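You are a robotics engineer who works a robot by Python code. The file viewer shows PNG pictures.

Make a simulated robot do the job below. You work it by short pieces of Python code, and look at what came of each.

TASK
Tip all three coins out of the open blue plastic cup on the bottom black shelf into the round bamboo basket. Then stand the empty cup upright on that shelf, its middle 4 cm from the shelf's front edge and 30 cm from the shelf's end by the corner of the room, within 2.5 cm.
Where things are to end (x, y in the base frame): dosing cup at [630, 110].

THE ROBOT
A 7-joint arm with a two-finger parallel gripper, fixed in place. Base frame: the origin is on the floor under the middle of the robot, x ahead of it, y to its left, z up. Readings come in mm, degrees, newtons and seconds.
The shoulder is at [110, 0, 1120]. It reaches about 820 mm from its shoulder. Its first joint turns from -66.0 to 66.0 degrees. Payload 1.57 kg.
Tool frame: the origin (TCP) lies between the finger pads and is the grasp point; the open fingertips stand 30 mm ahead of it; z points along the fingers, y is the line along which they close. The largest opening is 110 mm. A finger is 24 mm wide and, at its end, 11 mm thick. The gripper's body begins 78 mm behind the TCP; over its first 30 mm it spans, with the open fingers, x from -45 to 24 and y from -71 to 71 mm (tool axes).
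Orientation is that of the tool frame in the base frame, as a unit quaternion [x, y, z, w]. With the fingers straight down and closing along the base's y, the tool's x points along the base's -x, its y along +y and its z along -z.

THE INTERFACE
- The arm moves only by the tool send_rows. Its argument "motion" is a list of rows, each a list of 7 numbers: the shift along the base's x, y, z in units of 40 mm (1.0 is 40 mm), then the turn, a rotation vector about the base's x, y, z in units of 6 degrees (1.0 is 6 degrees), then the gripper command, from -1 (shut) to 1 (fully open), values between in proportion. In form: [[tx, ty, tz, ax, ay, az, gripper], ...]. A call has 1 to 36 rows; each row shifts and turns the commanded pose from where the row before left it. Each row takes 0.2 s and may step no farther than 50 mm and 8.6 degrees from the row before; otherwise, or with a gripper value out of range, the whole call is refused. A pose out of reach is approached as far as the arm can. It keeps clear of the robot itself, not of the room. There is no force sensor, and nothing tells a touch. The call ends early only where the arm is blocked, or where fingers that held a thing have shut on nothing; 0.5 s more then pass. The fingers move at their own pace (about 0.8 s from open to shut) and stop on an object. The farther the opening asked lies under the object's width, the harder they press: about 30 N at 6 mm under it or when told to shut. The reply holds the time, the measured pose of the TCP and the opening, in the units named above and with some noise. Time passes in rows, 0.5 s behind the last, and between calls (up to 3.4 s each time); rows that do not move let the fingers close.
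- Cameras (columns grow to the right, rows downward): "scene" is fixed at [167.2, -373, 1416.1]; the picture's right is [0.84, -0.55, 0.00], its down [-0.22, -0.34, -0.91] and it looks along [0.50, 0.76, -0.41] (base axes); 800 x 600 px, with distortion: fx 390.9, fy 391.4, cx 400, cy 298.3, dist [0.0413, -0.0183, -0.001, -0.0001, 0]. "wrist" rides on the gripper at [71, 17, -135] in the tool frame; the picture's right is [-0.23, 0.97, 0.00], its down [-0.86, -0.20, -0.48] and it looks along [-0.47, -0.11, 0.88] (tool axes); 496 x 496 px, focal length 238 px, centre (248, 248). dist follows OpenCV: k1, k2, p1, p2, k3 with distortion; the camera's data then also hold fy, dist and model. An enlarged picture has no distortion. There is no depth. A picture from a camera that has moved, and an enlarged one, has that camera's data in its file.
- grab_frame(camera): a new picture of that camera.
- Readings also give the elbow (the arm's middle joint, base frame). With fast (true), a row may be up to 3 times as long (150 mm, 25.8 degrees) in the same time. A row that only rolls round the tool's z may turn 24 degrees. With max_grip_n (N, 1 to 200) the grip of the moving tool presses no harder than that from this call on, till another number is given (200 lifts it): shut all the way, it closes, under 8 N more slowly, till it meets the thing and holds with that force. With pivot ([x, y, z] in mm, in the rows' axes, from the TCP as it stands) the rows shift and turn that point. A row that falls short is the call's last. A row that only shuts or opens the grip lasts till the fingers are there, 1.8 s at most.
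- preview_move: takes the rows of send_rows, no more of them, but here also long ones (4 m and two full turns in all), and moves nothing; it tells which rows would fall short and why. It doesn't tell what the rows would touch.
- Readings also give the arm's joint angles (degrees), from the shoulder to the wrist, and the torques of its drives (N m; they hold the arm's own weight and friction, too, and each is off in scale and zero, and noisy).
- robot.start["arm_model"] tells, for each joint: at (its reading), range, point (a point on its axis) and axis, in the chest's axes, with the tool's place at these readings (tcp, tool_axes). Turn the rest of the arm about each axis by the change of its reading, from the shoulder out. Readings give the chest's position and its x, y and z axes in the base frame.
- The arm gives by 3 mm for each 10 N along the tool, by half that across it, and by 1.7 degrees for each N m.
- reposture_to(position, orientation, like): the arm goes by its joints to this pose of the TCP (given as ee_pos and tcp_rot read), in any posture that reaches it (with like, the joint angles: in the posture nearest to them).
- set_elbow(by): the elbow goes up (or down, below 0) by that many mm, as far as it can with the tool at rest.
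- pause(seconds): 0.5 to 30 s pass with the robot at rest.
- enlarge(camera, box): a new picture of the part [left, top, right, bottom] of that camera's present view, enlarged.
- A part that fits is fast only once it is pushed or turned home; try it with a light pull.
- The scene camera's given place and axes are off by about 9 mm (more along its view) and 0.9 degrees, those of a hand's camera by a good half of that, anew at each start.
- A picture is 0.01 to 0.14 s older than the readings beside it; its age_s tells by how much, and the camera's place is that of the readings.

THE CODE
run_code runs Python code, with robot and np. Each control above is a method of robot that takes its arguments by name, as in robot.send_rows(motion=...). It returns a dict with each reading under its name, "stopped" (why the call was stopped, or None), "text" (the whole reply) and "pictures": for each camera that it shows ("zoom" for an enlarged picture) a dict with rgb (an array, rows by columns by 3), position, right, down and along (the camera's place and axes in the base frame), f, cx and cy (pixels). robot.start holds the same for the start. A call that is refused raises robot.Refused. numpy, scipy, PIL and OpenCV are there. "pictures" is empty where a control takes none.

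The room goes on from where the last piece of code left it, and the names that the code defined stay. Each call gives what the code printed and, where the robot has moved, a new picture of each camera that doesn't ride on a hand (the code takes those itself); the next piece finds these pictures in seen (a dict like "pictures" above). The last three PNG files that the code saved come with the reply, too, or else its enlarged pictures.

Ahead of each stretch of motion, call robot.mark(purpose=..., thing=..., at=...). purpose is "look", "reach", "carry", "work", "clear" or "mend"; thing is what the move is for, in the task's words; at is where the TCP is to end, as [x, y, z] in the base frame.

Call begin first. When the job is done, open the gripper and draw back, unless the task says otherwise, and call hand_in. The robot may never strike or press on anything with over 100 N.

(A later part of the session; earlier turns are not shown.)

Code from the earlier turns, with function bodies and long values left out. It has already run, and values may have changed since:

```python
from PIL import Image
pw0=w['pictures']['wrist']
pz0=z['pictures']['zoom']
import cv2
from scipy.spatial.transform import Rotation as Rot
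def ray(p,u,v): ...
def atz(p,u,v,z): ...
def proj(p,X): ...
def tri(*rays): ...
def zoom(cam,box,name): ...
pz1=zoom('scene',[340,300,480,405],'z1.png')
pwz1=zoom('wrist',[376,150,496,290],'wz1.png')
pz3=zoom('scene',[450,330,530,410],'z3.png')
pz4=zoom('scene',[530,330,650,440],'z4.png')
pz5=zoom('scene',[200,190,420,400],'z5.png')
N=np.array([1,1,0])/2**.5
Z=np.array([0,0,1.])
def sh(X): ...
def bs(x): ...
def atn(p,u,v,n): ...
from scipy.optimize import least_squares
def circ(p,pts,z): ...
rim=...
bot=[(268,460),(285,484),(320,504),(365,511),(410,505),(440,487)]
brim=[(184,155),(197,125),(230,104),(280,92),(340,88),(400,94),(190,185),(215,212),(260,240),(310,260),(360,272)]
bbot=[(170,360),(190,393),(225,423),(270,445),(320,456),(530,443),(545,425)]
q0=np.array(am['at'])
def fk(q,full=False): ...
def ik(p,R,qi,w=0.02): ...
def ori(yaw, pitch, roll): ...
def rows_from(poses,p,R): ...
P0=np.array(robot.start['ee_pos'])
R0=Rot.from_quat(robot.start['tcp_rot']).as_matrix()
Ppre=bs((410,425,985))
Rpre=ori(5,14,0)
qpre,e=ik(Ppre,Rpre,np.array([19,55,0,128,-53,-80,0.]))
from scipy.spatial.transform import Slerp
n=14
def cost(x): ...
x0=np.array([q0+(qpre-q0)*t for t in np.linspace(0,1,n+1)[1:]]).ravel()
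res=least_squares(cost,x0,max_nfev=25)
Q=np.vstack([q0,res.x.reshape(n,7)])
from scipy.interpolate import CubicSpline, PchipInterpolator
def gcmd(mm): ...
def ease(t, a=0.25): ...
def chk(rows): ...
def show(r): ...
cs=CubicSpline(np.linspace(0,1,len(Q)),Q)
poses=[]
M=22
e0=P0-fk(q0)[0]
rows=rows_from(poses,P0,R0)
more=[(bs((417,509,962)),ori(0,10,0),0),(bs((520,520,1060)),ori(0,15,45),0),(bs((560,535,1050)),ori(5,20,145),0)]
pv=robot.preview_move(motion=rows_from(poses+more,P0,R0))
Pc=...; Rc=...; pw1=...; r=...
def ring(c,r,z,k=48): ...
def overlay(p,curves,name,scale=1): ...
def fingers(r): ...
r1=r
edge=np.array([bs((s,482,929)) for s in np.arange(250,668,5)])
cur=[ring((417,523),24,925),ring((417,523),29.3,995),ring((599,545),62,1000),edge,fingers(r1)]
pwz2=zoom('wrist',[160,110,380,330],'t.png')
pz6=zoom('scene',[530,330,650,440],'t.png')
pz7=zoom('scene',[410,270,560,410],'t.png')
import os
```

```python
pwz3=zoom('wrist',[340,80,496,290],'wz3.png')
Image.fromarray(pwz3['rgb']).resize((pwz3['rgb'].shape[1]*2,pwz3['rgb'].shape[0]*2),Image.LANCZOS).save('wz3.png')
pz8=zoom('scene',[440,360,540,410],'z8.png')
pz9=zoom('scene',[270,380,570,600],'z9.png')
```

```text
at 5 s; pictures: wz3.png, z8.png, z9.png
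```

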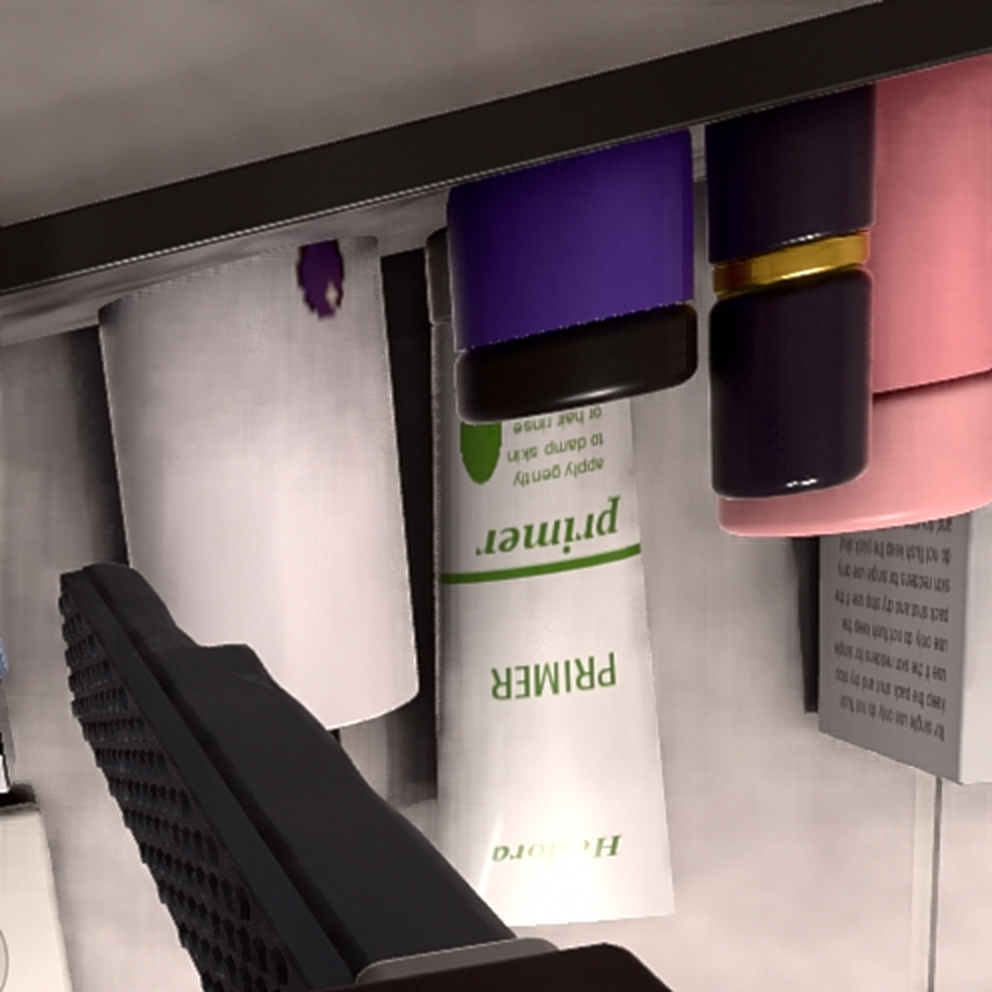

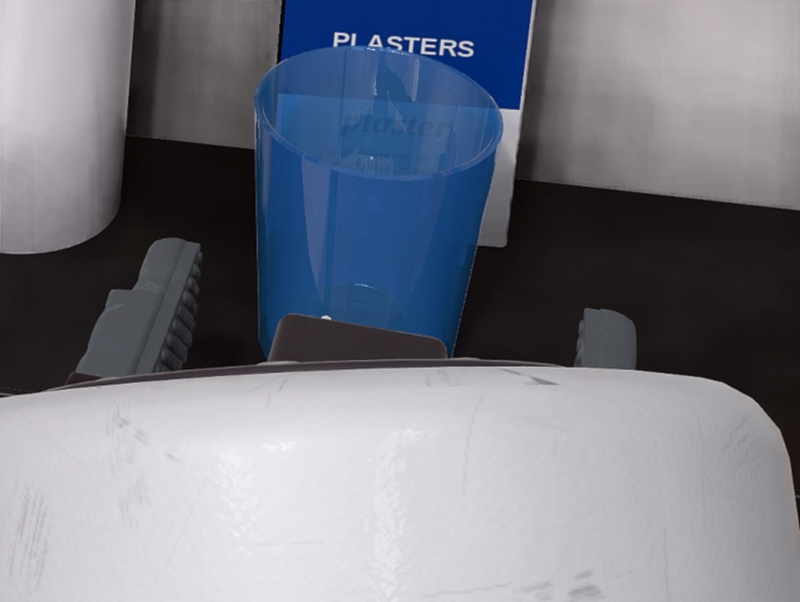

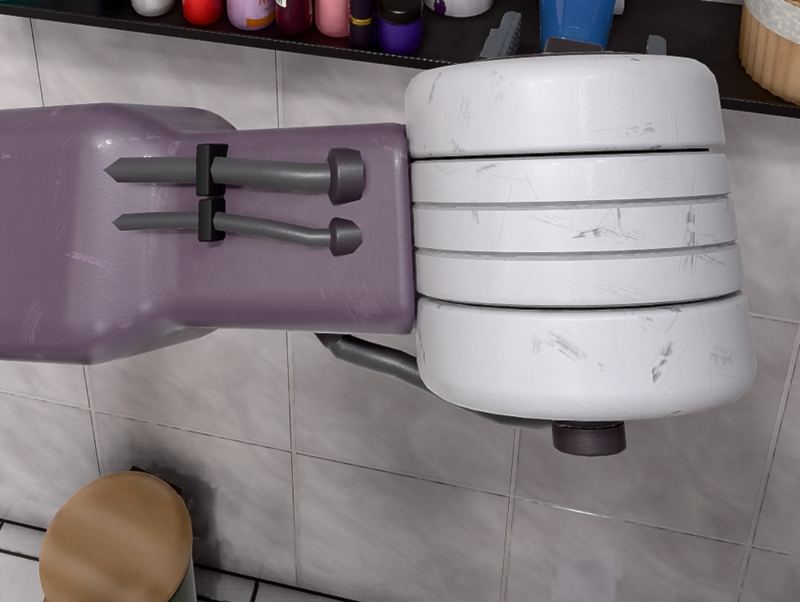

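```python
Rt0=R0; Rt1=Rot.from_quat(r1['tcp_rot']).as_matrix()
def fix(p,x,Rt=None):
    q=dict(p)
    if Rt is None: dp=x[0:3]; dR=Rot.from_rotvec(np.radians(x[3:6])).as_matrix()
    else: dp=Rt@x[6:9]; dR=Rot.from_rotvec(Rt@np.radians(x[9:12])).as_matrix()
    q['position']=p['position']+dp
    for k in('right','down','along'): q[k]=dR@p[k]
    return q
cams={'z0':(pz0,None,1),'z1':(pz1,None,1),'z3':(pz3,None,1),'z4':(pz4,None,1),'z5':(pz5,None,1),'z7':(pz7,None,1),'z8':(pz8,None,1),'z9':(pz9,None,1),
      'w0':(pw0,Rt0,2),'wz1':(pwz1,Rt0,1),'w1':(pw1,Rt1,2),'wz2':(pwz2,Rt1,2),'wz3':(pwz3,Rt1,2)}
pts={'h1':[('z7',430,133),('wz2',526,778)],'h2':[('z7',471,136),('wz2',466,786)],
 'b1':[('z7',364,265),('wz2',577,621)],'b2':[('z7',500,272),('wz2',357,651)],
 'blot':[('z1',540,428),('wz1',322,290),('wz3',320,277)],
 'jar':[('z1',456,416),('wz1',352,237)],'blot2':[('z1',617,224),('wz1',409,403)],
 'leaf':[('z1',457,304),('wz1',451,288),('wz3',480,440)],
 'PRIMER':[('z1',426,164),('wz3',553,677)],'tubeTL':[('z7',47,120),('wz3',675,913)],
 'tile':[('z9',294,452),('wz1',236,33)],'bin':[('z9',116,551),('w0',764,186)]}
fing=[(robot.start,1,1,[('z3',148,219),('w0',636,397)]),(robot.start,-1,1,[('z3',296,162),('w0',638,455)]),
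      (robot.start,1,-1,[('z4',296,592),('w0',327,461)]),(robot.start,-1,-1,[('w0',349,513)]),
      (r1,1,1,[('wz2',626,414)]),(r1,-1,1,[('wz2',637,540),('z8',200,243)]),(r1,1,-1,[('wz2',93,527)]),(r1,-1,-1,[('wz2',139,648),('z8',585,308)])]
names=list(pts)
def cr(c,u,v,x): p,Rt,s=cams[c]; return ray(fix(p,x,Rt),u/s,v/s)
X0=np.array([tri(*[cr(*o,np.zeros(12)) for o in pts[k]])[0] for k in names])
def resid(x,verbose=False):
    C={k:fix(p,x,Rt) for k,(p,Rt,s) in cams.items()}
    out=[x[0:3]/7,x[3:6]/.6,x[6:9]/4,x[9:12]/.35,x[12:15]/1.0]
    def e(c,u,v,X,sig_mm):
        p=C[c]; s=cams[c][2]; d=np.linalg.norm(X-p['position'])
        return (proj(p,X)[0]-np.array([u,v])/s)/p['f']/np.hypot(0.002,sig_mm/d)
    for i,k in enumerate(names):
        for o in pts[k]:
            out.append(e(*o,x[15+3*i:18+3*i],0.5))
            if verbose: print(k,o[0],out[-1],sh(x[15+3*i:18+3*i]))
    for rr,sx,sy,obs in fing:
        X=np.array(rr['ee_pos'])+Rot.from_quat(rr['tcp_rot']).as_matrix()@[sx*(11.5+x[12]),sy*(rr['opening']/2+.5+x[13]),30+x[14]]
        for o in obs:
            out.append(e(*o,X,0.8))
            if verbose: print('finger',sx,sy,o[0],out[-1])
    return np.concatenate(out)
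sol=least_squares(resid,np.r_[np.zeros(15),X0.ravel()],loss='soft_l1'); xc=sol.x; _=resid(xc,True); print(xc[:15].round(2).tolist())
f3=fix(pz3,xc); f6=fix(pz6,xc); f1=fix(pz1,xc); f5=fix(pz5,xc); fw=fix(pwz2,xc,Rt1)
X,e=tri(ray(f3,380,236),ray(fw,446/2,530/2)); print('rim centre',sh(X),e); zr=X[2]
X,e=tri(ray(f3,358,458),ray(fw,380/2,202/2)); print('bottom centre',sh(X),e); zs=X[2]
print(circ(f3,rim,zr),circ(f3,bot,zs))
print('shelf R',sh(atz(f6,603,496,zs+4)),'L',sh(atz(f5,211,519,zs+4)),'back',sh(atz(f3,650,315,zs)))
brim2=brim+[(450,104),(500,118),(560,146),(600,182),(619,220),(600,255),(550,279),(480,287),(420,283)]
bbot2=bbot+[(380,467),(440,471),(490,464)]
print('basket bottom',circ(f6,bbot2,zs))
for dz in (70,75,80): print(zs+dz,circ(f6,brim2,zs+dz))
print('holder',circ(f1,[(505,415),(530,440),(580,452),(630,443),(656,420)],zs),'jar',circ(f1,[(410,510),(430,530),(460,534),(490,523),(500,508)],zs))
```

```text
h1 z7 [-0.3 -0. ] [ 409.9  599.7 1086.8]
h1 wz2 [-0.1  0. ] [ 409.9  599.7 1086.8]
h2 z7 [-0.1 -0. ] [ 429.1  599.9 1086.8]
h2 wz2 [-0.  0.] [ 429.1  599.9 1086.8]
b1 z7 [0.2 0. ] [ 384.9  568.3 1029.8]
b1 wz2 [ 0.1 -0. ] [ 384.9  568.3 1029.8]
b2 z7 [0.2 0.1] [ 447.5  573.8 1029.7]
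b2 wz2 [ 0.1 -0. ] [ 447.5  573.8 1029.7]
blot z1 [0.3 0.5] [305.  547.9 926.5]
blot wz1 [ 0.3 -0.2] [305.  547.9 926.5]
blot wz3 [-0.1  0.1] [305.  547.9 926.5]
jar z1 [0. 0.] [281.3 492.9 966.9]
jar wz1 [ 0. -0.] [281.3 492.9 966.9]
blot2 z1 [ 0.8 -0.1] [ 330.4  552.4 1015.5]
blot2 wz1 [ 0.1 -0.3] [ 330.4  552.4 1015.5]
leaf z1 [0.3 0.1] [270.  566.  966.2]
leaf wz1 [ 0.2 -0.3] [270.  566.  966.2]
leaf wz3 [-0.1  0. ] [270.  566.  966.2]
PRIMER z1 [-0.2  0.1] [ 256.4  568.6 1023.4]
PRIMER wz3 [-0.1  0. ] [ 256.4  568.6 1023.4]
tubeTL z7 [-0.5  0.2] [ 229.5  573.1 1089.5]
tubeTL wz3 [-0.2  0.1] [ 229.5  573.1 1089.5]
tile z9 [-21.4  -0.2] [ 3692.2 -8887.3 14917.4]
tile wz1 [-0.4  0.9] [ 3692.2 -8887.3 14917.4]
bin z9 [0.5 0.1] [-25.9 500.2 195.9]
bin w0 [ 0.2 -0.2] [-25.9 500.2 195.9]
finger 1 1 z3 [-0.5 -0.3]
finger 1 1 w0 [-1.  -0.7]
finger -1 1 z3 [-0.8 -0.3]
finger -1 1 w0 [ 0.2 -0.4]
finger 1 -1 z4 [0.1 0.5]
finger 1 -1 w0 [-0.3 -0.7]
finger -1 -1 w0 [-0.3 -1. ]
finger 1 1 wz2 [-0.4  1.9]
finger -1 1 wz2 [0.5 2.5]
finger -1 1 z8 [ 0.2 -0.3]
finger 1 -1 wz2 [0.8 1.2]
finger -1 -1 wz2 [0.6 0.3]
finger -1 -1 z8 [ 0.2 -0.5]
[-3.61, -4.38, -0.17, 0.35, 0.33, 0.42, -3.36, 2.63, 4.97, 0.07, -0.11, -0.74, -0.34, 0.13, -0.23]
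rim centre [409.4 522.8 990.9] [0.3818824657352225, 0.38188246573537354]
bottom centre [409.3 522.9 920.3] [0.2793034673613969, 0.2793034673613538]
(array([409.6, 523.5,  29.5]), 0.28) (array([408.7, 523.8,  24. ]), 0.31)
shelf R [660.3 481.  924.3] L [-105.9  483.7  924.3] back [491.3 607.7 920.3]
basket bottom (array([593. , 551.8,  67.4]), 1.73)
990.2886129968136 (array([600.1, 557.2,  67.6]), 3.49)
995.2886129968136 (array([597.6, 548.9,  66.8]), 3.45)
1000.2886129968136 (array([595. , 540.6,  66.1]), 3.41)
holder (array([316.2, 575.4,  29.7]), 0.24) jar (array([279.1, 504.2,  16.3]), 0.25)
at 5 s; pictures: none, as the robot has not moved
```

```python
pts.pop('tile'); names=list(pts)
X0=np.array([tri(*[cr(*o,np.zeros(12)) for o in pts[k]])[0] for k in names])
sol=least_squares(resid,np.r_[np.zeros(15),X0.ravel()],loss='soft_l1'); xc=sol.x; print(xc[:15].round(2).tolist())
f3=fix(pz3,xc); f6=fix(pz6,xc); f1=fix(pz1,xc); f5=fix(pz5,xc); fw=fix(pwz2,xc,Rt1)
X,e=tri(ray(f3,380,236),ray(fw,446/2,530/2)); print('rim centre',sh(X),e); zr=X[2]
X,e=tri(ray(f3,358,458),ray(fw,380/2,202/2)); print('bottom centre',sh(X),e); zs=X[2]
print('shelf R',sh(atz(f6,603,496,zs+4)),'L',sh(atz(f5,211,519,zs+4)),'lip top',sh(atn(fw,600/2,139/2,482)),'lip bottom',sh(atn(fw,600/2,72/2,482)))
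def ell(p,pts,z):
    P=np.array([sh(atz(p,u,v,z))[:2] for u,v in pts],np.float32); return cv2.fitEllipse(P)
for z in (990,995,1000): print(z,ell(f6,brim2,z))
fw1=fix(pw1,xc,Rt1)
print('basket front rim by wrist',sh(atn(fw1,150/2,557/2,488)),sh(atn(fw1,220/2,543/2,505)))
print('holder',circ(f1,[(505,415),(530,440),(580,452),(630,443),(656,420)],zs),'jar',circ(f1,[(410,510),(430,530),(460,534),(490,523),(500,508)],zs))
# finger profile in the tool frame (plane x=+12)
for u,v in [(697,408),(760,479),(808,481),(822,510),(900,575)]:
    o,d=ray(fw,u/2,v/2); o=Rt1.T@(o-np.array(r1['ee_pos'])); d=Rt1.T@d; print('finger outline',o+d*(10-o[0])/d[0])
```

```text
[-5.83, -5.07, 1.12, 0.29, 0.24, 0.39, -3.63, 2.3, 4.98, -0.01, -0.07, -0.76, -0.27, 0.18, -0.25]
rim centre [409.6 523.2 991.1] [0.47339789553775785, 0.47339789553782285]
bottom centre [409.6 523.2 920.3] [0.4437836246345052, 0.4437836246344768]
shelf R [661.7 481.6 924.3] L [-106.2  482.8  924.3] lip top [365.7 482.  924. ] lip bottom [364.1 482.  914. ]
990 ((601.7610473632812, 559.067626953125), (126.09989166259766, 146.33644104003906), 107.5942153930664)
995 ((599.1824951171875, 550.7310791015625), (124.62409210205078, 144.62379455566406), 107.59416198730469)
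1000 ((596.6039428710938, 542.3945922851562), (123.14826202392578, 142.91110229492188), 107.5941390991211)
basket front rim by wrist [ 603.2  488.  1002.9] [ 575.9  505.  1006.1]
holder (array([316.3, 575.7,  29.8]), 0.26) jar (array([279.1, 504.2,  16.3]), 0.26)
finger outline [10.  54.6 33. ]
finger outline [10.  55.2  2.1]
finger outline [10.  60.2 -1.4]
finger outline [ 10.   58.9 -10.3]
finger outline [ 10.   60.7 -28.8]
at 5 s; pictures: none, as the robot has not moved
```

```python
Rg=ori(0,10,0); Cg=bs((409.6,523.2,957)); Pg=Cg-14*Rg[:,2]
cup_w=np.vstack([ring((409.6,523.2),24+5.6*h,920.3+70.8*h,24) for h in np.linspace(0,1,8)])
cup_t=(cup_w-Pg)@Rg; ax_t=Rg.T@Z
lip_t=Rg.T@(bs((409.6+29.5,523.2,991))-Pg)
fin_t=np.array([[x,sg*y,z] for sg in(-1,1) for x in(-13,0,13) for z in np.arange(-78,31,6) for y in (27,27+(12 if z>3 else 20))])
body_t=np.array([[x,y,z] for x in np.linspace(-45,24,6) for y in np.linspace(-75,75,13) for z in(-78,-110)])
a=np.linspace(0,2*np.pi,90); th=np.radians(17.6)
bask=np.array([bs((597+72*np.cos(t)*np.cos(th)-62*np.sin(t)*np.sin(th),543+72*np.cos(t)*np.sin(th)+62*np.sin(t)*np.cos(th),z)) for t in a for z in np.arange(922,1003,8)])
box=np.array([bs((s,568+(s-385)*.09,z)) for s in np.arange(385,449,5) for z in np.arange(920,1031,5)])
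from scipy.spatial import cKDTree
kb=cKDTree(bask); kx=cKDTree(box)
def report(poses):
    for p,R,g in poses:
        W=lambda A:A@R.T+p
        print('tcp',sh(p),'tilt %.0f'%np.degrees(np.arccos(np.clip((R@ax_t)[2],-1,1))),'lip',sh(p+R@lip_t),'clear cup %.0f fin %.0f body %.0f box %.0f wall %.0f'%(kb.query(W(cup_t))[0].min(),kb.query(W(fin_t))[0].min(),kb.query(W(body_t))[0].min(),kx.query(W(cup_t))[0].min(),606-(W(cup_t)@N).max()))
def keypath(keys,g):
    K=np.array(keys,float); f=PchipInterpolator(K[:,0],K[:,1:]); out=[]
    for i in range(1,int(K[-1,0])+1):
        v=f(i); R=ori(*v[3:6]); out.append((bs(v[:3])-R@lip_t,R,g))
    return out
l0=sh(Pg+Rg@lip_t)
pour=keypath([(0,*l0,0,10,0),(1,l0[0],l0[1],l0[2]+6,0,10,0),(3,l0[0]+6,522,1032,0,10,0),(7,495,530,1076,0,12,14),(11,555,545,1066,0,14,44),(15,572,549,1046,0,16,74),(19,574,549,1030,0,17,98),(24,575,549,1014,0,18,121),(29,578,549,1003,0,18,143),(30,578,549,1002,0,18,145)],-1)
report(pour); chk(rows_from(pour,Pg,Rg))
print(robot.preview_move(motion=rows_from([(Pg,Rg,0)]+pour,Pc,Rc))['text'])
```

```text
tcp [409.6 509.4 965.4] tilt 0 lip [439.1 523.2 997. ] clear cup 87 fin 72 body 84 box 17 wall 53
tcp [411.5 508.8 981.6] tilt 0 lip [ 441.   522.6 1013.2] clear cup 86 fin 70 body 85 box 18 wall 54
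tcp [ 415.6  508.2 1000.4] tilt 0 lip [ 445.1  522.  1032. ] clear cup 84 fin 67 body 86 box 19 wall 54
tcp [ 422.6  509.  1015.8] tilt 1 lip [ 452.9  522.8 1046.7] clear cup 78 fin 61 body 83 box 21 wall 54
tcp [ 433.4  511.  1032. ] tilt 5 lip [ 465.5  524.7 1060.9] clear cup 70 fin 53 body 79 box 20 wall 51
tcp [ 446.   513.7 1045.5] tilt 9 lip [ 480.4  527.3 1071.7] clear cup 61 fin 46 body 75 box 20 wall 48
tcp [ 458.3  516.8 1052.9] tilt 14 lip [ 495.  530. 1076.] clear cup 53 fin 40 body 70 box 20 wall 45
tcp [ 471.6  521.  1055.9] tilt 20 lip [ 510.8  533.5 1075.1] clear cup 44 fin 32 body 63 box 19 wall 41
tcp [ 486.8  526.5 1058.9] tilt 27 lip [ 528.5  538.  1072.7] clear cup 35 fin 24 body 55 box 20 wall 35
tcp [ 500.9  532.1 1061.8] tilt 35 lip [ 544.5  542.3 1069.4] clear cup 29 fin 21 body 49 box 25 wall 30
tcp [ 510.5  536.3 1064.5] tilt 43 lip [ 555.  545. 1066.] clear cup 28 fin 20 body 45 box 33 wall 27
tcp [ 516.7  539.3 1066.2] tilt 51 lip [ 561.2  546.5 1061.8] clear cup 29 fin 19 body 43 box 40 wall 24
tcp [ 522.5  542.1 1066.7] tilt 58 lip [ 566.4  547.8 1056.6] clear cup 30 fin 18 body 41 box 47 wall 22
tcp [ 527.7  544.6 1066.7] tilt 65 lip [ 570.1  548.7 1051. ] clear cup 31 fin 17 body 39 box 55 wall 21
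tcp [ 531.7  546.5 1066.6] tilt 72 lip [ 572.  549. 1046.] clear cup 32 fin 17 body 36 box 59 wall 19
tcp [ 534.9  547.8 1066.6] tilt 78 lip [ 572.8  549.  1041.7] clear cup 33 fin 18 body 34 box 60 wall 16
tcp [ 538.2  549.1 1066.3] tilt 84 lip [ 573.3  549.  1037.6] clear cup 33 fin 19 body 31 box 60 wall 14
tcp [ 541.6  550.2 1065.7] tilt 90 lip [ 573.7  549.  1033.7] clear cup 33 fin 18 body 30 box 61 wall 12
tcp [ 544.9  551.2 1064.8] tilt 95 lip [ 574.  549. 1030.] clear cup 33 fin 18 body 29 box 62 wall 10
tcp [ 548.3  552.  1063.5] tilt 99 lip [ 574.2  549.  1026.5] clear cup 32 fin 17 body 29 box 64 wall 9
tcp [ 551.5  552.8 1062. ] tilt 103 lip [ 574.4  549.  1023. ] clear cup 31 fin 16 body 28 box 67 wall 7
tcp [ 554.7  553.5 1060.3] tilt 108 lip [ 574.6  549.  1019.8] clear cup 30 fin 15 body 27 box 69 wall 6
tcp [ 558.   554.  1058.6] tilt 111 lip [ 574.8  549.  1016.8] clear cup 29 fin 15 body 27 box 72 wall 5
tcp [ 561.5  554.4 1057. ] tilt 115 lip [ 575.  549. 1014.] clear cup 28 fin 14 body 27 box 76 wall 4
tcp [ 565.6  554.7 1055.3] tilt 120 lip [ 575.5  549.  1011.4] clear cup 27 fin 14 body 26 box 80 wall 3
tcp [ 570.2  555.  1053.4] tilt 124 lip [ 576.3  549.  1008.9] clear cup 26 fin 15 body 25 box 85 wall 2
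tcp [ 574.7  555.1 1051.4] tilt 128 lip [ 577.1  549.  1006.5] clear cup 25 fin 15 body 24 box 91 wall 2
tcp [ 578.7  555.1 1049.5] tilt 131 lip [ 577.7  549.  1004.5] clear cup 25 fin 16 body 24 box 95 wall 1
tcp [ 581.4  555.  1047.8] tilt 134 lip [ 578.  549. 1003.] clear cup 24 fin 16 body 23 box 99 wall 1
tcp [ 583.   555.  1046.7] tilt 136 lip [ 578.  549. 1002.] clear cup 24 fin 16 body 23 box 101 wall 1
30 rows, max step 19.520751932920003 8.36719886459855
every row is in reach
at 5 s; pictures: scene
```

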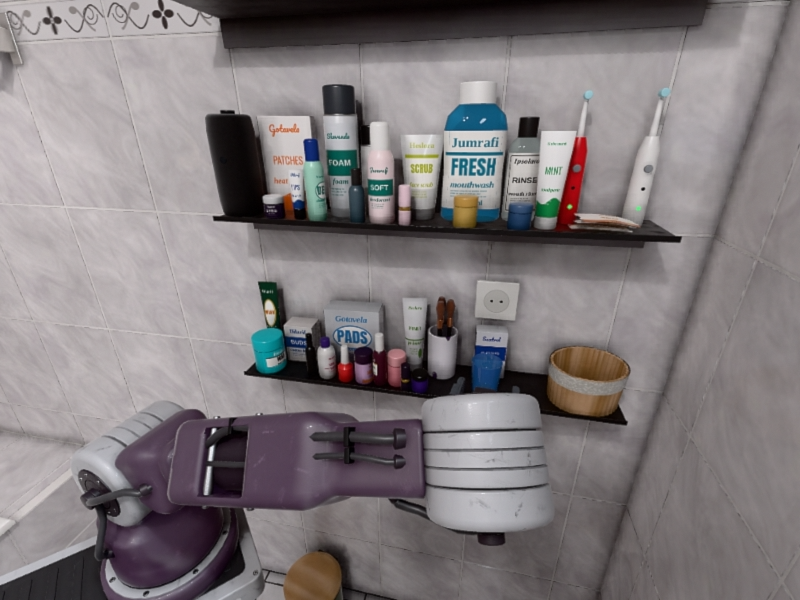

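```python
Rg=ori(0,6,0); Pg=Cg-14*Rg[:,2]
cup_t=(cup_w-Pg)@Rg; ax_t=Rg.T@Z
lip_t=Rg.T@(bs((409.6+29.5,523.2,991))-Pg)
l0=sh(Pg+Rg@lip_t)
def mkpour():
    l0=sh(Pg+Rg@lip_t)
    return keypath([(0,*l0,0,6,0),(1,l0[0],l0[1],l0[2]+6,0,6,0),(3,l0[0]+6,521,1032,0,6,0),(7,495,526,1080,0,8,14),(11,555,535,1070,0,10,43),(15,572,538,1049,0,12,72),(20,574,538,1032,0,13,98),(25,576,538,1017,0,13,120),(30,579,538,1006,0,13,140),(31,579,538,1005,0,13,142)],-1)
pour=mkpour()
report(pour[1::2]+pour[-1:]); chk(rows_from(pour,Pg,Rg))
print(robot.preview_move(motion=rows_from([(Pg,Rg,0)]+pour,Pc,Rc))['text'])
```

```text
tcp [411.5 508.2 980.4] tilt 0 lip [ 441.   522.1 1013. ] clear cup 86 fin 71 body 87 box 19 wall 54
tcp [ 422.6  507.5 1015.9] tilt 1 lip [ 452.9  521.5 1047.7] clear cup 78 fin 61 body 83 box 22 wall 55
tcp [ 445.9  510.3 1048.1] tilt 9 lip [ 480.4  524.3 1075.2] clear cup 62 fin 48 body 75 box 24 wall 52
tcp [ 471.6  514.5 1059.1] tilt 20 lip [ 510.8  528.1 1079.1] clear cup 46 fin 35 body 66 box 24 wall 47
tcp [ 500.8  521.2 1064.8] tilt 35 lip [ 544.5  533.3 1073.5] clear cup 32 fin 25 body 55 box 32 wall 40
tcp [ 516.4  526.1 1068.7] tilt 50 lip [ 561.2  536.1 1065.6] clear cup 32 fin 24 body 51 box 43 wall 36
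tcp [ 527.1  530.1 1068.6] tilt 65 lip [ 570.2  537.7 1054. ] clear cup 33 fin 20 body 46 box 54 wall 33
tcp [ 533.4  532.4 1068.5] tilt 77 lip [ 572.6  538.  1045.1] clear cup 35 fin 19 body 43 box 59 wall 33
tcp [ 538.7  534.1 1068.4] tilt 87 lip [ 573.4  538.  1038.3] clear cup 37 fin 20 body 40 box 62 wall 31
tcp [ 544.6  535.5 1067.4] tilt 96 lip [ 574.  538. 1032.] clear cup 38 fin 22 body 40 box 65 wall 28
tcp [ 551.2  536.4 1065.2] tilt 105 lip [ 574.8  538.  1025.6] clear cup 38 fin 22 body 38 box 70 wall 26
tcp [ 557.9  537.1 1062.2] tilt 113 lip [ 575.5  538.  1019.7] clear cup 37 fin 20 body 37 box 75 wall 25
tcp [ 565.4  537.6 1059.1] tilt 122 lip [ 576.6  538.  1014.4] clear cup 37 fin 19 body 36 box 82 wall 23
tcp [ 573.7  537.9 1055.4] tilt 130 lip [ 578.2  538.  1009.6] clear cup 38 fin 19 body 35 box 92 wall 22
tcp [ 579.9  537.9 1052.1] tilt 136 lip [ 579.  538. 1006.] clear cup 38 fin 19 body 34 box 99 wall 21
tcp [ 581.4  537.9 1051. ] tilt 138 lip [ 579.  538. 1005.] clear cup 38 fin 19 body 33 box 101 wall 21
31 rows, max step 20.585410901967876 8.055840446255333
every row is in reach
at 5 s; pictures: scene
```

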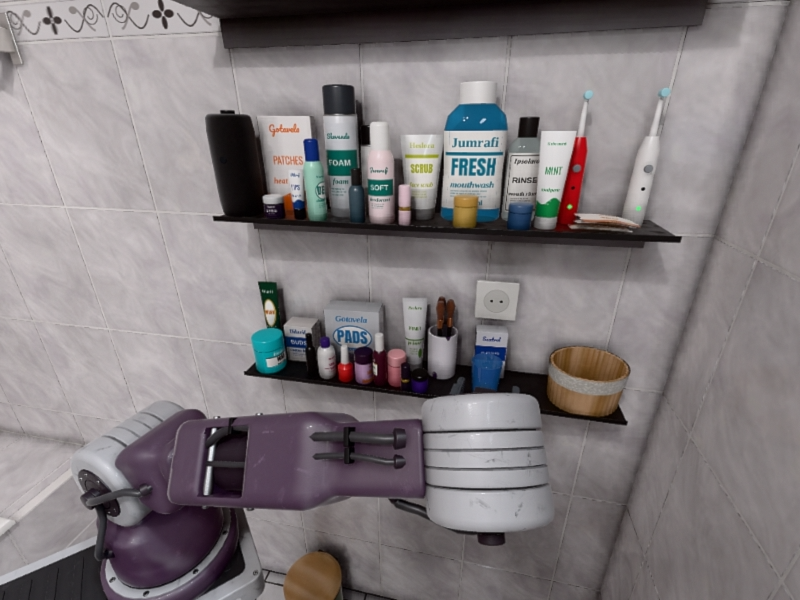

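```python
Pc=Ppre+bs((0,0.9,0.6))
sl=Slerp([0,1],Rot.from_matrix([Rc,Rg]))
poses=[]
for i in range(1,9):
    t=ease(i/8,0.3); t2=min(1,t*1.25)
    p=Pc+(Pg-Pc)*t; p[2]=Pc[2]+(Pg[2]-Pc[2])*(1-(1-t)**1.5)
    poses.append((p,sl(t2).as_matrix(),gcmd(84)))
poses.append((Pg,Rg,-1))
rows=rows_from(poses,Pc,Rc); rows[-1]=[0,0,0,0,0,0,-1]; chk(rows)
robot.mark(purpose='reach',thing='blue plastic cup',at=[float(v) for v in Pg])
r2=robot.send_rows(motion=rows,max_grip_n=12); show(r2); Pc,Rc=Pg,Rg
def wrist(r,name,curves=()):
    p=robot.grab_frame(camera='wrist')['pictures']['wrist']
    p=fix(p,xc,Rot.from_quat(r['tcp_rot']).as_matrix()); overlay(p,curves,name,2); return p
pw2=wrist(r2,'w2.png',[ring((409.6,523.2),24,920.3),ring((409.6,523.2),29.5,991)])
```

```text
9 rows, max step 15.898212357357316 2.10531859105897
stopped None tcp [409.2 509.6 959.6] z [ -0.1  99.5 -10.2] y [-100.    -0.1    0.1] open 55.5 q [46.1, 80.4, 51.5, 113.7, -60.6, -38.4, -27.5] elbow [ 410.7   92.1 1157.6] tq [0.13, -9.87, 4.39, -0.93, -0.59, -1.09, -0.08]
at 9 s; pictures: scene, w2.png
```

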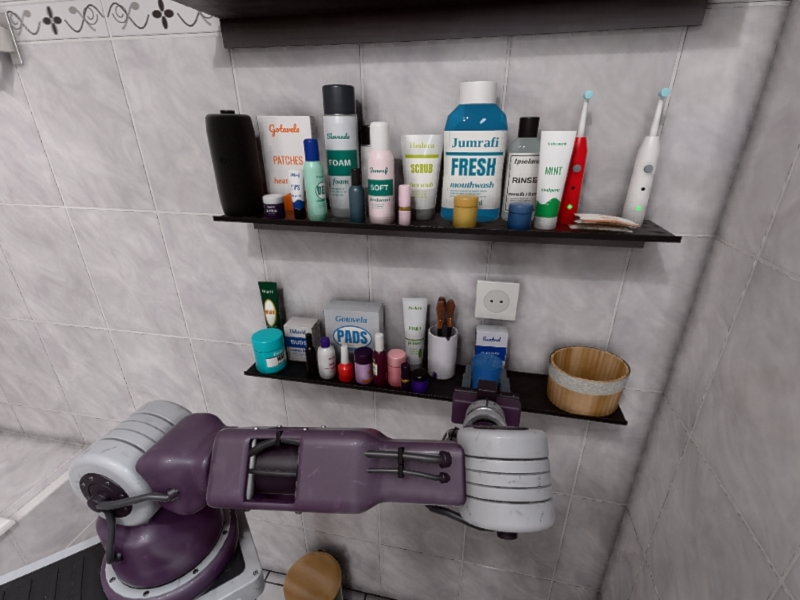

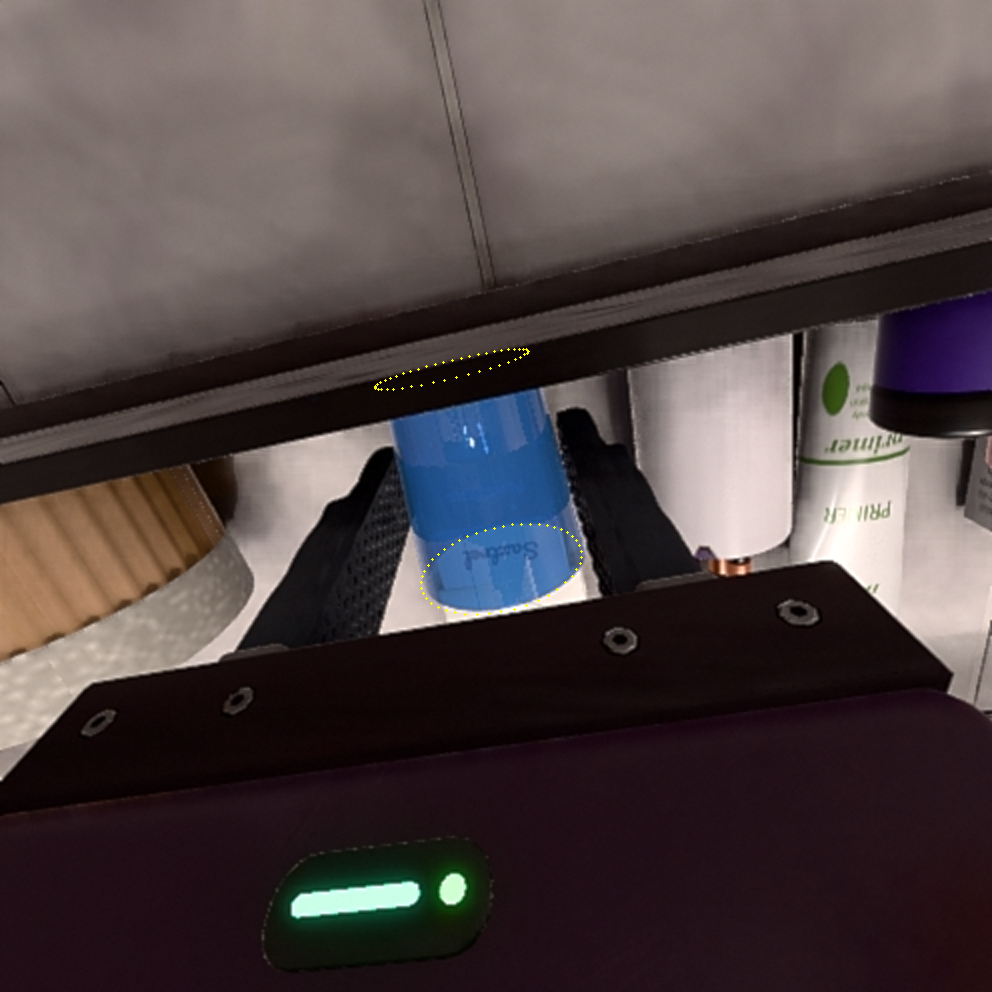

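```python
carry=keypath([(0,*l0,0,6,0),(1,l0[0],l0[1],l0[2]+6,0,6,0),(3,l0[0]+6,521,1032,0,6,0),(7,495,526,1080,0,8,14),(11,555,535,1070,0,10,42),(12,560,536,1067,0,10.5,46)],-1)
rows=rows_from(carry,Pc,Rc); chk(rows)
robot.mark(purpose='carry',thing='blue plastic cup with the coins, to the bamboo basket',at=[float(v) for v in carry[-1][0]])
r3=robot.send_rows(motion=rows); show(r3); Pc,Rc=carry[-1][:2]
def cupnow(r): 
    W=cup_t@Rot.from_quat(r['tcp_rot']).as_matrix().T+np.array(r['ee_pos']); return np.vstack([W[:24],W[-24:]])
brimW=bask[np.abs(bask[:,2]-1002)<1]-[0,0,2]
pw3=wrist(r3,'w3.png',[cupnow(r3),brimW])
p=fix(robot.enlarge(camera='scene',box=[500,280,680,430])['pictures']['zoom'],xc); overlay(p,[cupnow(r3),brimW],'z10.png')
```

```text
12 rows, max step 20.589139901248224 7.880794902659316
stopped None tcp [ 515.6  525.1 1066.5] z [  0.2  98.3 -18.3] y [-69.6  13.3  70.6] open 57.6 q [48.2, 73.5, 59.3, 91.2, -102.8, -21.9, 73.1] elbow [ 408.2   82.1 1202.1] tq [0.03, -11.89, 4.9, -2.47, -0.08, -1.32, -0.06]
at 12 s; pictures: scene, w3.png, z10.png
```

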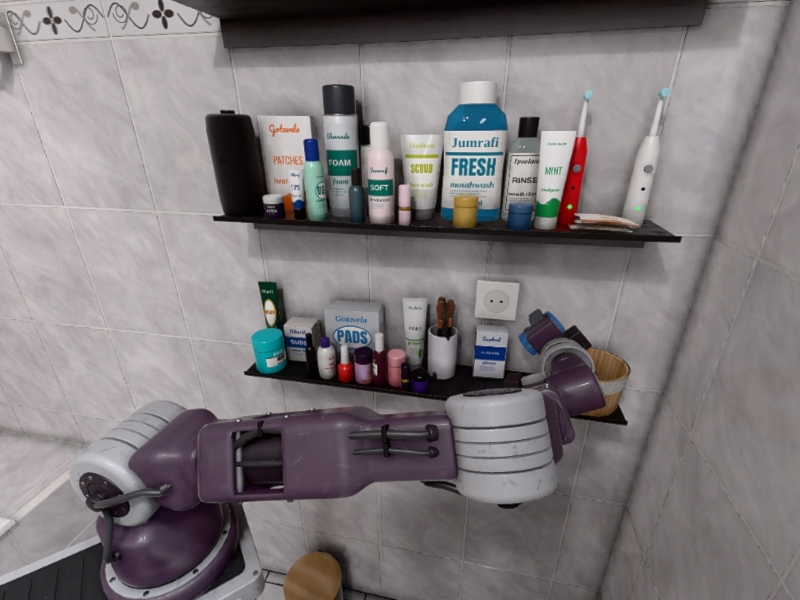

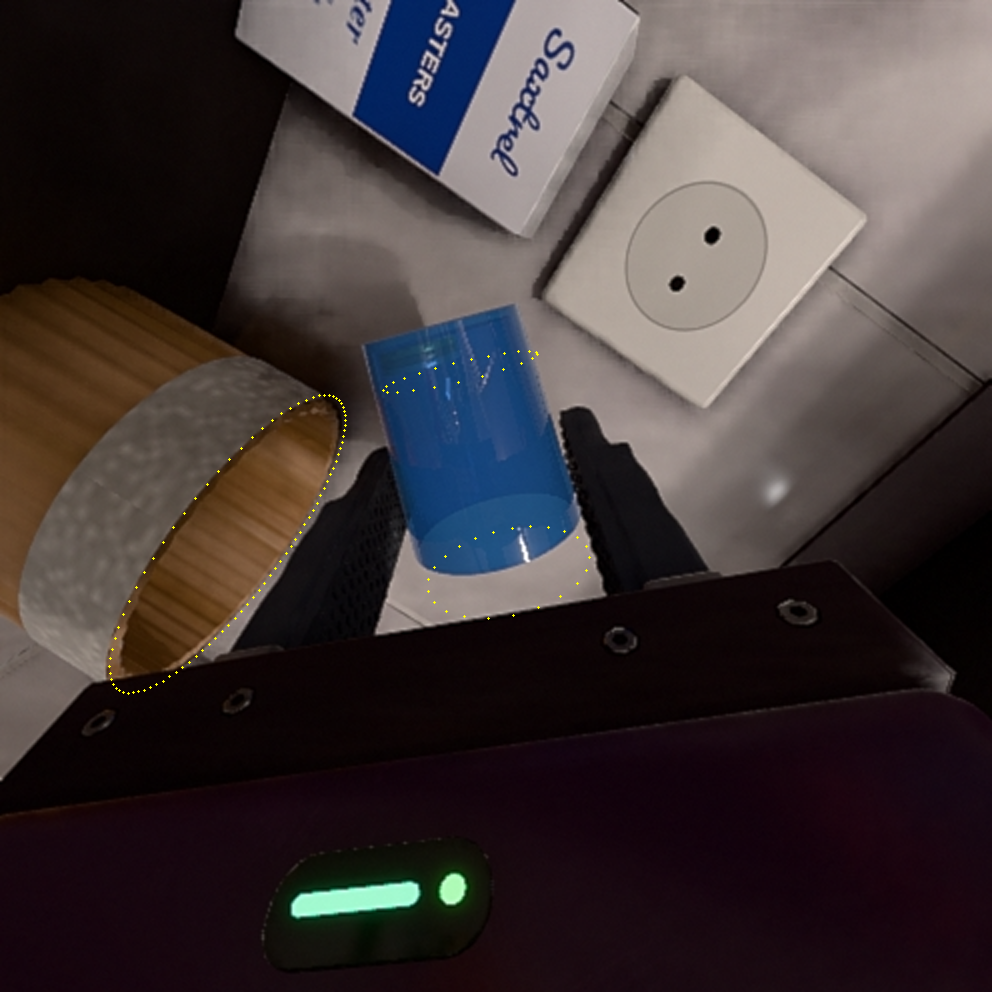

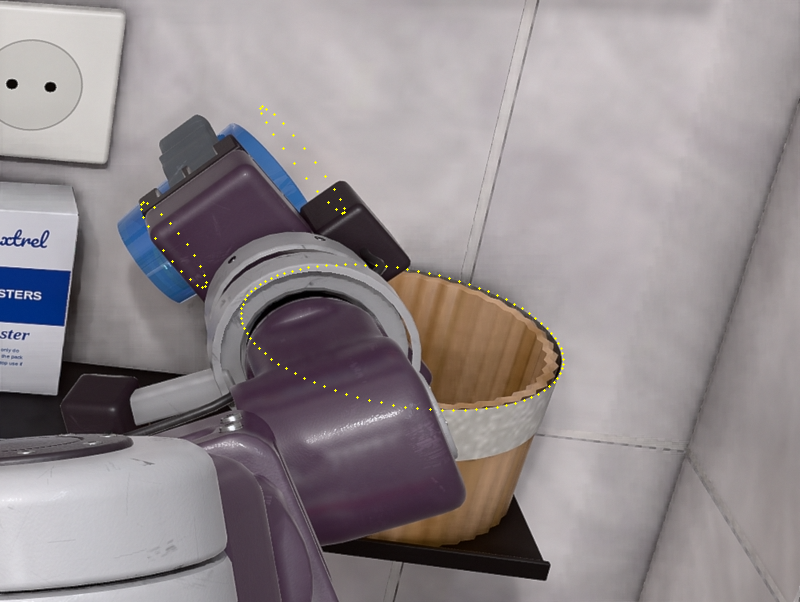

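```python
print(r2['text']); print(r3['text'])
Rt3=Rot.from_quat(r3['tcp_rot']).as_matrix()
e=robot.enlarge(camera='wrist',box=[150,130,330,310]); print({k:v for k,v in e.items() if k!='pictures'})
pwz4=fix(e['pictures']['zoom'],xc,Rt3); overlay(pwz4,[cupnow(r3)-15*(Rt3@ax_t)],'wz4.png',2)
pz11=fix(robot.enlarge(camera='scene',box=[505,295,595,365])['pictures']['zoom'],xc); overlay(pz11,[cupnow(r3)-15*(Rt3@ax_t)],'z11.png')
```

```text
t: 8.7
ee_pos: [649.7, 71.0, 959.6]
tcp_rot: [-0.284, 0.686, 0.257, 0.619]
opening: 55.5
joint angles: [46.1, 80.4, 51.5, 113.7, -60.6, -38.4, -27.5]
joint torques: [0.13, -9.87, 4.39, -0.93, -0.59, -1.09, -0.08]
elbow: [355.5, -225.3, 1157.6]
joints allow a turn about the tool's z of: [340.0, -200.0]
chest position: [110.3, -0.8, 1120.9]
chest axes: [[1.0, 0.0, 0.0], [0.0, 1.0, 0.0], [0.0, 0.0, 1.0]]
t: 11.6
ee_pos: [735.9, 6.7, 1066.5]
tcp_rot: [0.007, 0.769, 0.455, 0.449]
opening: 57.6
joint angles: [48.2, 73.5, 59.3, 91.2, -102.8, -21.9, 73.1]
joint torques: [0.03, -11.89, 4.9, -2.47, -0.08, -1.32, -0.06]
elbow: [346.7, -230.6, 1202.1]
joints allow a turn about the tool's z of: [100.0, -290.0]
chest position: [110.3, -0.8, 1120.9]
chest axes: [[1.0, 0.0, 0.0], [0.0, 1.0, 0.0], [0.0, 0.0, 1.0]]
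{'stopped': None, 'text': '2.76 times; it has an f, cx and cy of its own', '2.76 times; it has an f, cx and cy of its own': ''}
at 12 s; pictures: wz4.png, z11.png
```

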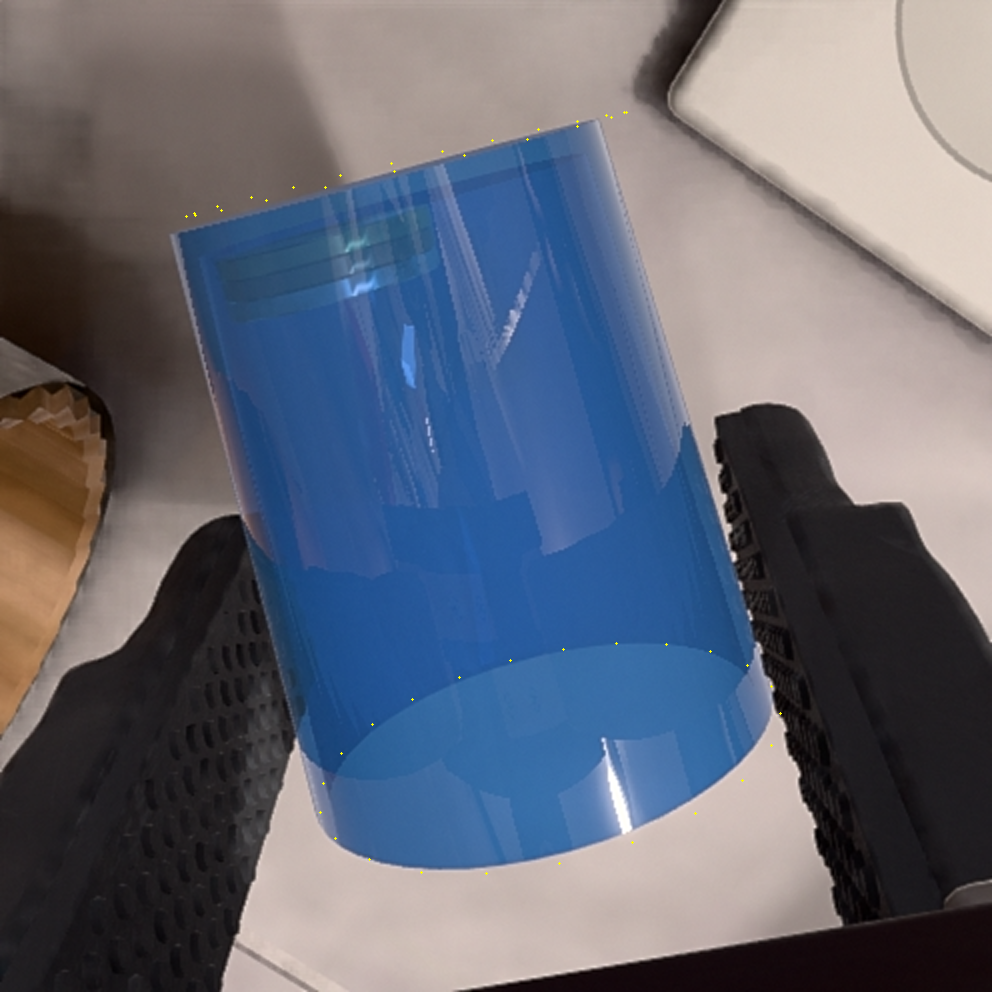

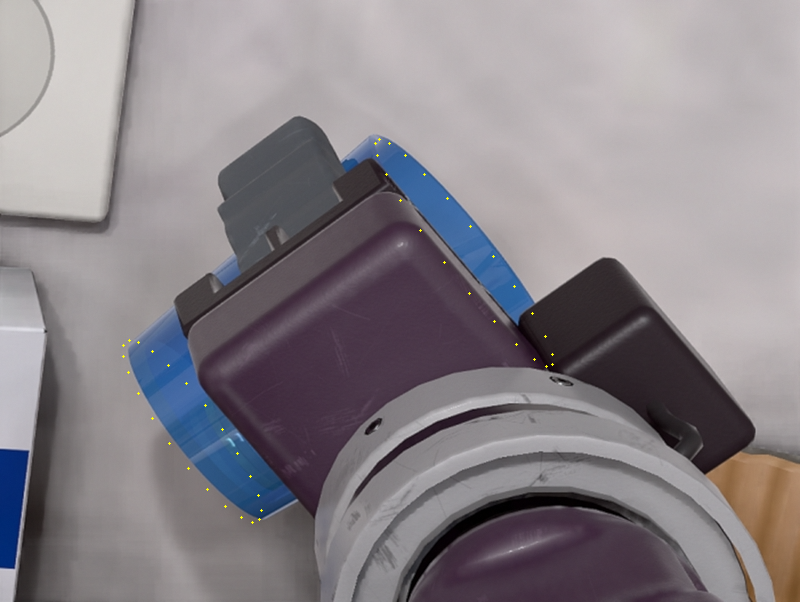

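```python
robot.mark(purpose='mend',thing='blue plastic cup (firm up the grip after a slip)',at=[float(v) for v in Pc])
r4=robot.send_rows(motion=[[0,0,0,0,0,0,-1]],max_grip_n=200); show(r4); print(r4['t'])
Rt4=Rot.from_quat(r4['tcp_rot']).as_matrix()
pwz5=fix(robot.enlarge(camera='wrist',box=[150,130,330,310])['pictures']['zoom'],xc,Rt4); overlay(pwz5,[cupnow(r4)-15*(Rt4@ax_t)],'wz5.png',2)
```

```text
stopped None tcp [ 515.6  525.2 1066.5] z [  0.1  98.3 -18.2] y [-69.5  13.2  70.7] open 57.2 q [48.2, 73.5, 59.2, 91.2, -102.8, -21.9, 73.1] elbow [ 408.2   82.1 1202.1] tq [0.28, -11.58, 4.88, -2.27, -0.14, -1.2, -0.05]
12.0
at 12 s; pictures: scene, wz5.png
```

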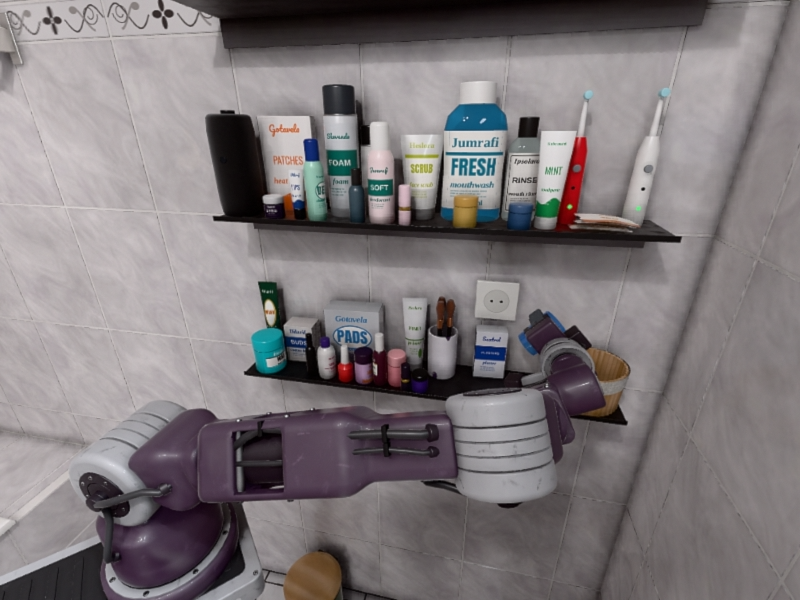

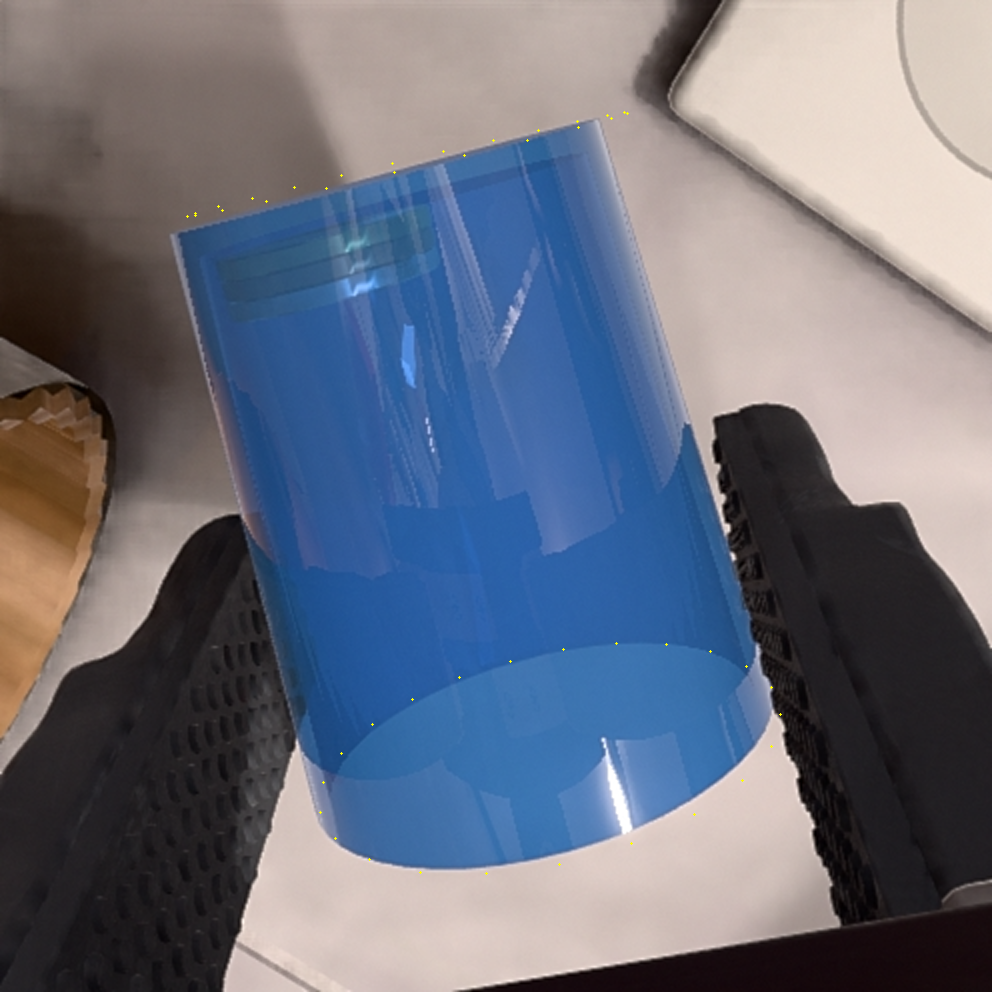

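```python
aa=np.linspace(0,2*np.pi,721)
def cupframe(x):
    # x: rim centre in the tool frame (3), axis lean (2), bottom radius
    a=np.array([-1,x[3],x[4]]); a/=np.linalg.norm(a)
    e1=np.array([0,-1.,0]); e1-=a*(e1@a); e1/=np.linalg.norm(e1); return x[:3],a,e1,np.cross(a,e1)
def cupring(x,h,A=aa):
    c,a,e1,e2=cupframe(x); r=x[5]+(29.3-x[5])*h
    return c-a*70.5*(1-h)+r*(np.outer(np.cos(A),e1)+np.outer(np.sin(A),e2))
def fitcup(obs,x0):
    def f(x):
        out=[]
        for p,rr,s,h,pp,ends in obs:
            W=cupring(x,h)@Rot.from_quat(rr['tcp_rot']).as_matrix().T+np.array(rr['ee_pos'])
            uv=proj(p,W)*s; mm=np.linalg.norm(W.mean(0)-p['position'])/p['f']/s
            out+=list(cKDTree(uv).query(np.array(pp,float))[0]*mm)
            if ends:
                d=np.subtract(pp[-1],pp[0])/np.linalg.norm(np.subtract(pp[-1],pp[0]))
                out+=[2*mm*((uv@d).min()-d@pp[0]),2*mm*((uv@d).max()-d@pp[-1])]
        return np.array(out)
    s=least_squares(f,x0,diff_step=1e-3,x_scale=[1,1,1,.02,.02,1]); print('rms',np.sqrt(np.mean(s.fun**2)).round(2),s.x.round(3).tolist()); return s.x
obs=[(pwz5,r4,2,0,[(172,235),(385,175),(598,118)],True),
     (pwz5,r4,2,1,[(330,830),(370,858),(450,869),(550,857),(650,822),(730,772),(772,710),(750,668),(700,648),(620,644),(520,659),(420,697),(350,750)],False),
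     (pz11,r3,1,0,[(128,357),(152,410),(192,465),(258,519)],False),(pz11,r3,1,1,[(377,135),(420,164),(470,220),(510,275)],False)]
xcup=fitcup(obs,np.array([-20,.5,12,.03,-.1,23.5]))
c,ax_t,e1,e2=cupframe(xcup)
cup_t=np.vstack([cupring(xcup,h,np.linspace(0,2*np.pi,24)) for h in np.linspace(0,1,8)])
lip_t=c+29.3*e1
fin_t=np.array([[x,sg*y,z] for sg in(-1,1) for x in(-13,0,13) for z in np.arange(-78,31,6) for y in (28.6,28.6+(12 if z>3 else 20))])
l1=sh(Pc+Rc@lip_t); print(l1)
pour=keypath([(0,*l1,0,10.5,46),(1,l1[0]+5,l1[1]+.5,l1[2]-2,0.3,10.5,50),(4,570,538,1044,1.5,11,71),(9,574,539,1031,3,11,98),(14,576,539,1020,4,11,120),(19,579,539,1010,5,11,139),(20,579,539,1009,5,11,141)],-1)
report(pour); chk(rows_from(pour,Pc,Rc))
q=np.array(r4['joint angles'])
for i,(p,R,g) in enumerate(pour):
    q,e=ik(p,R,q)
    if i%3==1: print(q,e,sh(fk(q,True)[2][3]))
print(robot.preview_move(motion=rows_from(pour,Pc,Rc))['text'])
```

```text
rms 0.4 [-19.613, -0.36, 13.666, 0.035, -0.112, 23.889]
[ 550.6  537.4 1057.3]
tcp [ 520.7  526.4 1067.1] tilt 48 lip [ 555.6  537.9 1055.3] clear cup 24 fin 23 body 49 box 33 wall 35
tcp [ 527.4  527.4 1067.4] tilt 54 lip [ 561.2  537.9 1052. ] clear cup 24 fin 22 body 47 box 39 wall 34
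tcp [ 535.   528.6 1067.6] tilt 61 lip [ 566.7  538.  1047.8] clear cup 25 fin 21 body 46 box 46 wall 34
tcp [ 540.6  529.5 1067.5] tilt 68 lip [ 570.  538. 1044.] clear cup 27 fin 20 body 44 box 53 wall 33
tcp [ 544.2  530.3 1067.4] tilt 74 lip [ 571.3  538.1 1041. ] clear cup 29 fin 19 body 43 box 57 wall 32
tcp [ 547.6  531.1 1067.2] tilt 80 lip [ 572.2  538.4 1038.3] clear cup 31 fin 19 body 42 box 59 wall 30
tcp [ 550.9  531.8 1066.7] tilt 85 lip [ 572.9  538.7 1035.8] clear cup 33 fin 20 body 41 box 61 wall 28
tcp [ 554.1  532.4 1066.1] tilt 90 lip [ 573.5  538.9 1033.4] clear cup 35 fin 20 body 41 box 63 wall 27
tcp [ 557.3  532.7 1065.2] tilt 95 lip [ 574.  539. 1031.] clear cup 36 fin 20 body 40 box 64 wall 25
tcp [ 560.5  532.9 1064.1] tilt 99 lip [ 574.5  539.  1028.7] clear cup 37 fin 20 body 40 box 67 wall 24
tcp [ 563.6  532.9 1062.8] tilt 104 lip [ 574.9  539.  1026.4] clear cup 37 fin 18 body 39 box 69 wall 24
tcp [ 566.6  532.9 1061.3] tilt 108 lip [ 575.2  539.  1024.2] clear cup 38 fin 17 body 39 box 72 wall 23
tcp [ 569.5  532.9 1059.7] tilt 112 lip [ 575.6  539.  1022.1] clear cup 39 fin 16 body 39 box 75 wall 22
tcp [ 572.5  532.8 1057.9] tilt 116 lip [ 576.  539. 1020.] clear cup 39 fin 15 body 38 box 79 wall 22
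tcp [ 575.7  532.6 1055.9] tilt 120 lip [ 576.6  539.  1017.8] clear cup 40 fin 14 body 38 box 83 wall 21
tcp [ 579.2  532.4 1053.5] tilt 124 lip [ 577.4  539.  1015.6] clear cup 40 fin 13 body 37 box 87 wall 21
tcp [ 582.4  532.2 1051.1] tilt 128 lip [ 578.2  539.  1013.4] clear cup 41 fin 12 body 37 box 91 wall 21
tcp [ 585.2  531.9 1048.9] tilt 131 lip [ 578.8  539.  1011.5] clear cup 41 fin 12 body 37 box 95 wall 21
tcp [ 587.2  531.6 1047. ] tilt 134 lip [ 579.  539. 1010.] clear cup 41 fin 11 body 36 box 98 wall 21
tcp [ 588.4  531.5 1045.6] tilt 136 lip [ 579.  539. 1009.] clear cup 40 fin 11 body 36 box 100 wall 21
20 rows, max step 7.588562866198511 7.753964010969339
[  46.1   72.2   55.1   87.6 -103.6  -25.6   87. ] 0.0 [ 403.1   93.5 1208.4]
[  43.2   70.8   49.8   83.1 -102.9  -29.4  111.1] 0.0 [ 400.4  108.6 1214.1]
[  41.5   70.6   47.    80.5 -101.7  -31.2  128.2] 0.0 [ 399.3  117.3 1214.6]
[  40.1   70.8   44.5   77.9 -101.2  -33.   143.6] 0.0 [ 399.   124.4 1212.4]
[  38.8   71.4   42.1   75.3 -101.   -34.7  157.6] 0.0 [ 399.2  130.6 1208.3]
[  37.7   72.4   39.9   72.5 -100.8  -36.2  171.2] 0.0 [ 399.8  136.5 1202. ]
[ 35.5  70.5  34.5  75.5 -90.  -39.2 172. ] 10.37 [ 395.2  146.5 1211.5]
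every row is in reach
at 12 s; pictures: scene
```

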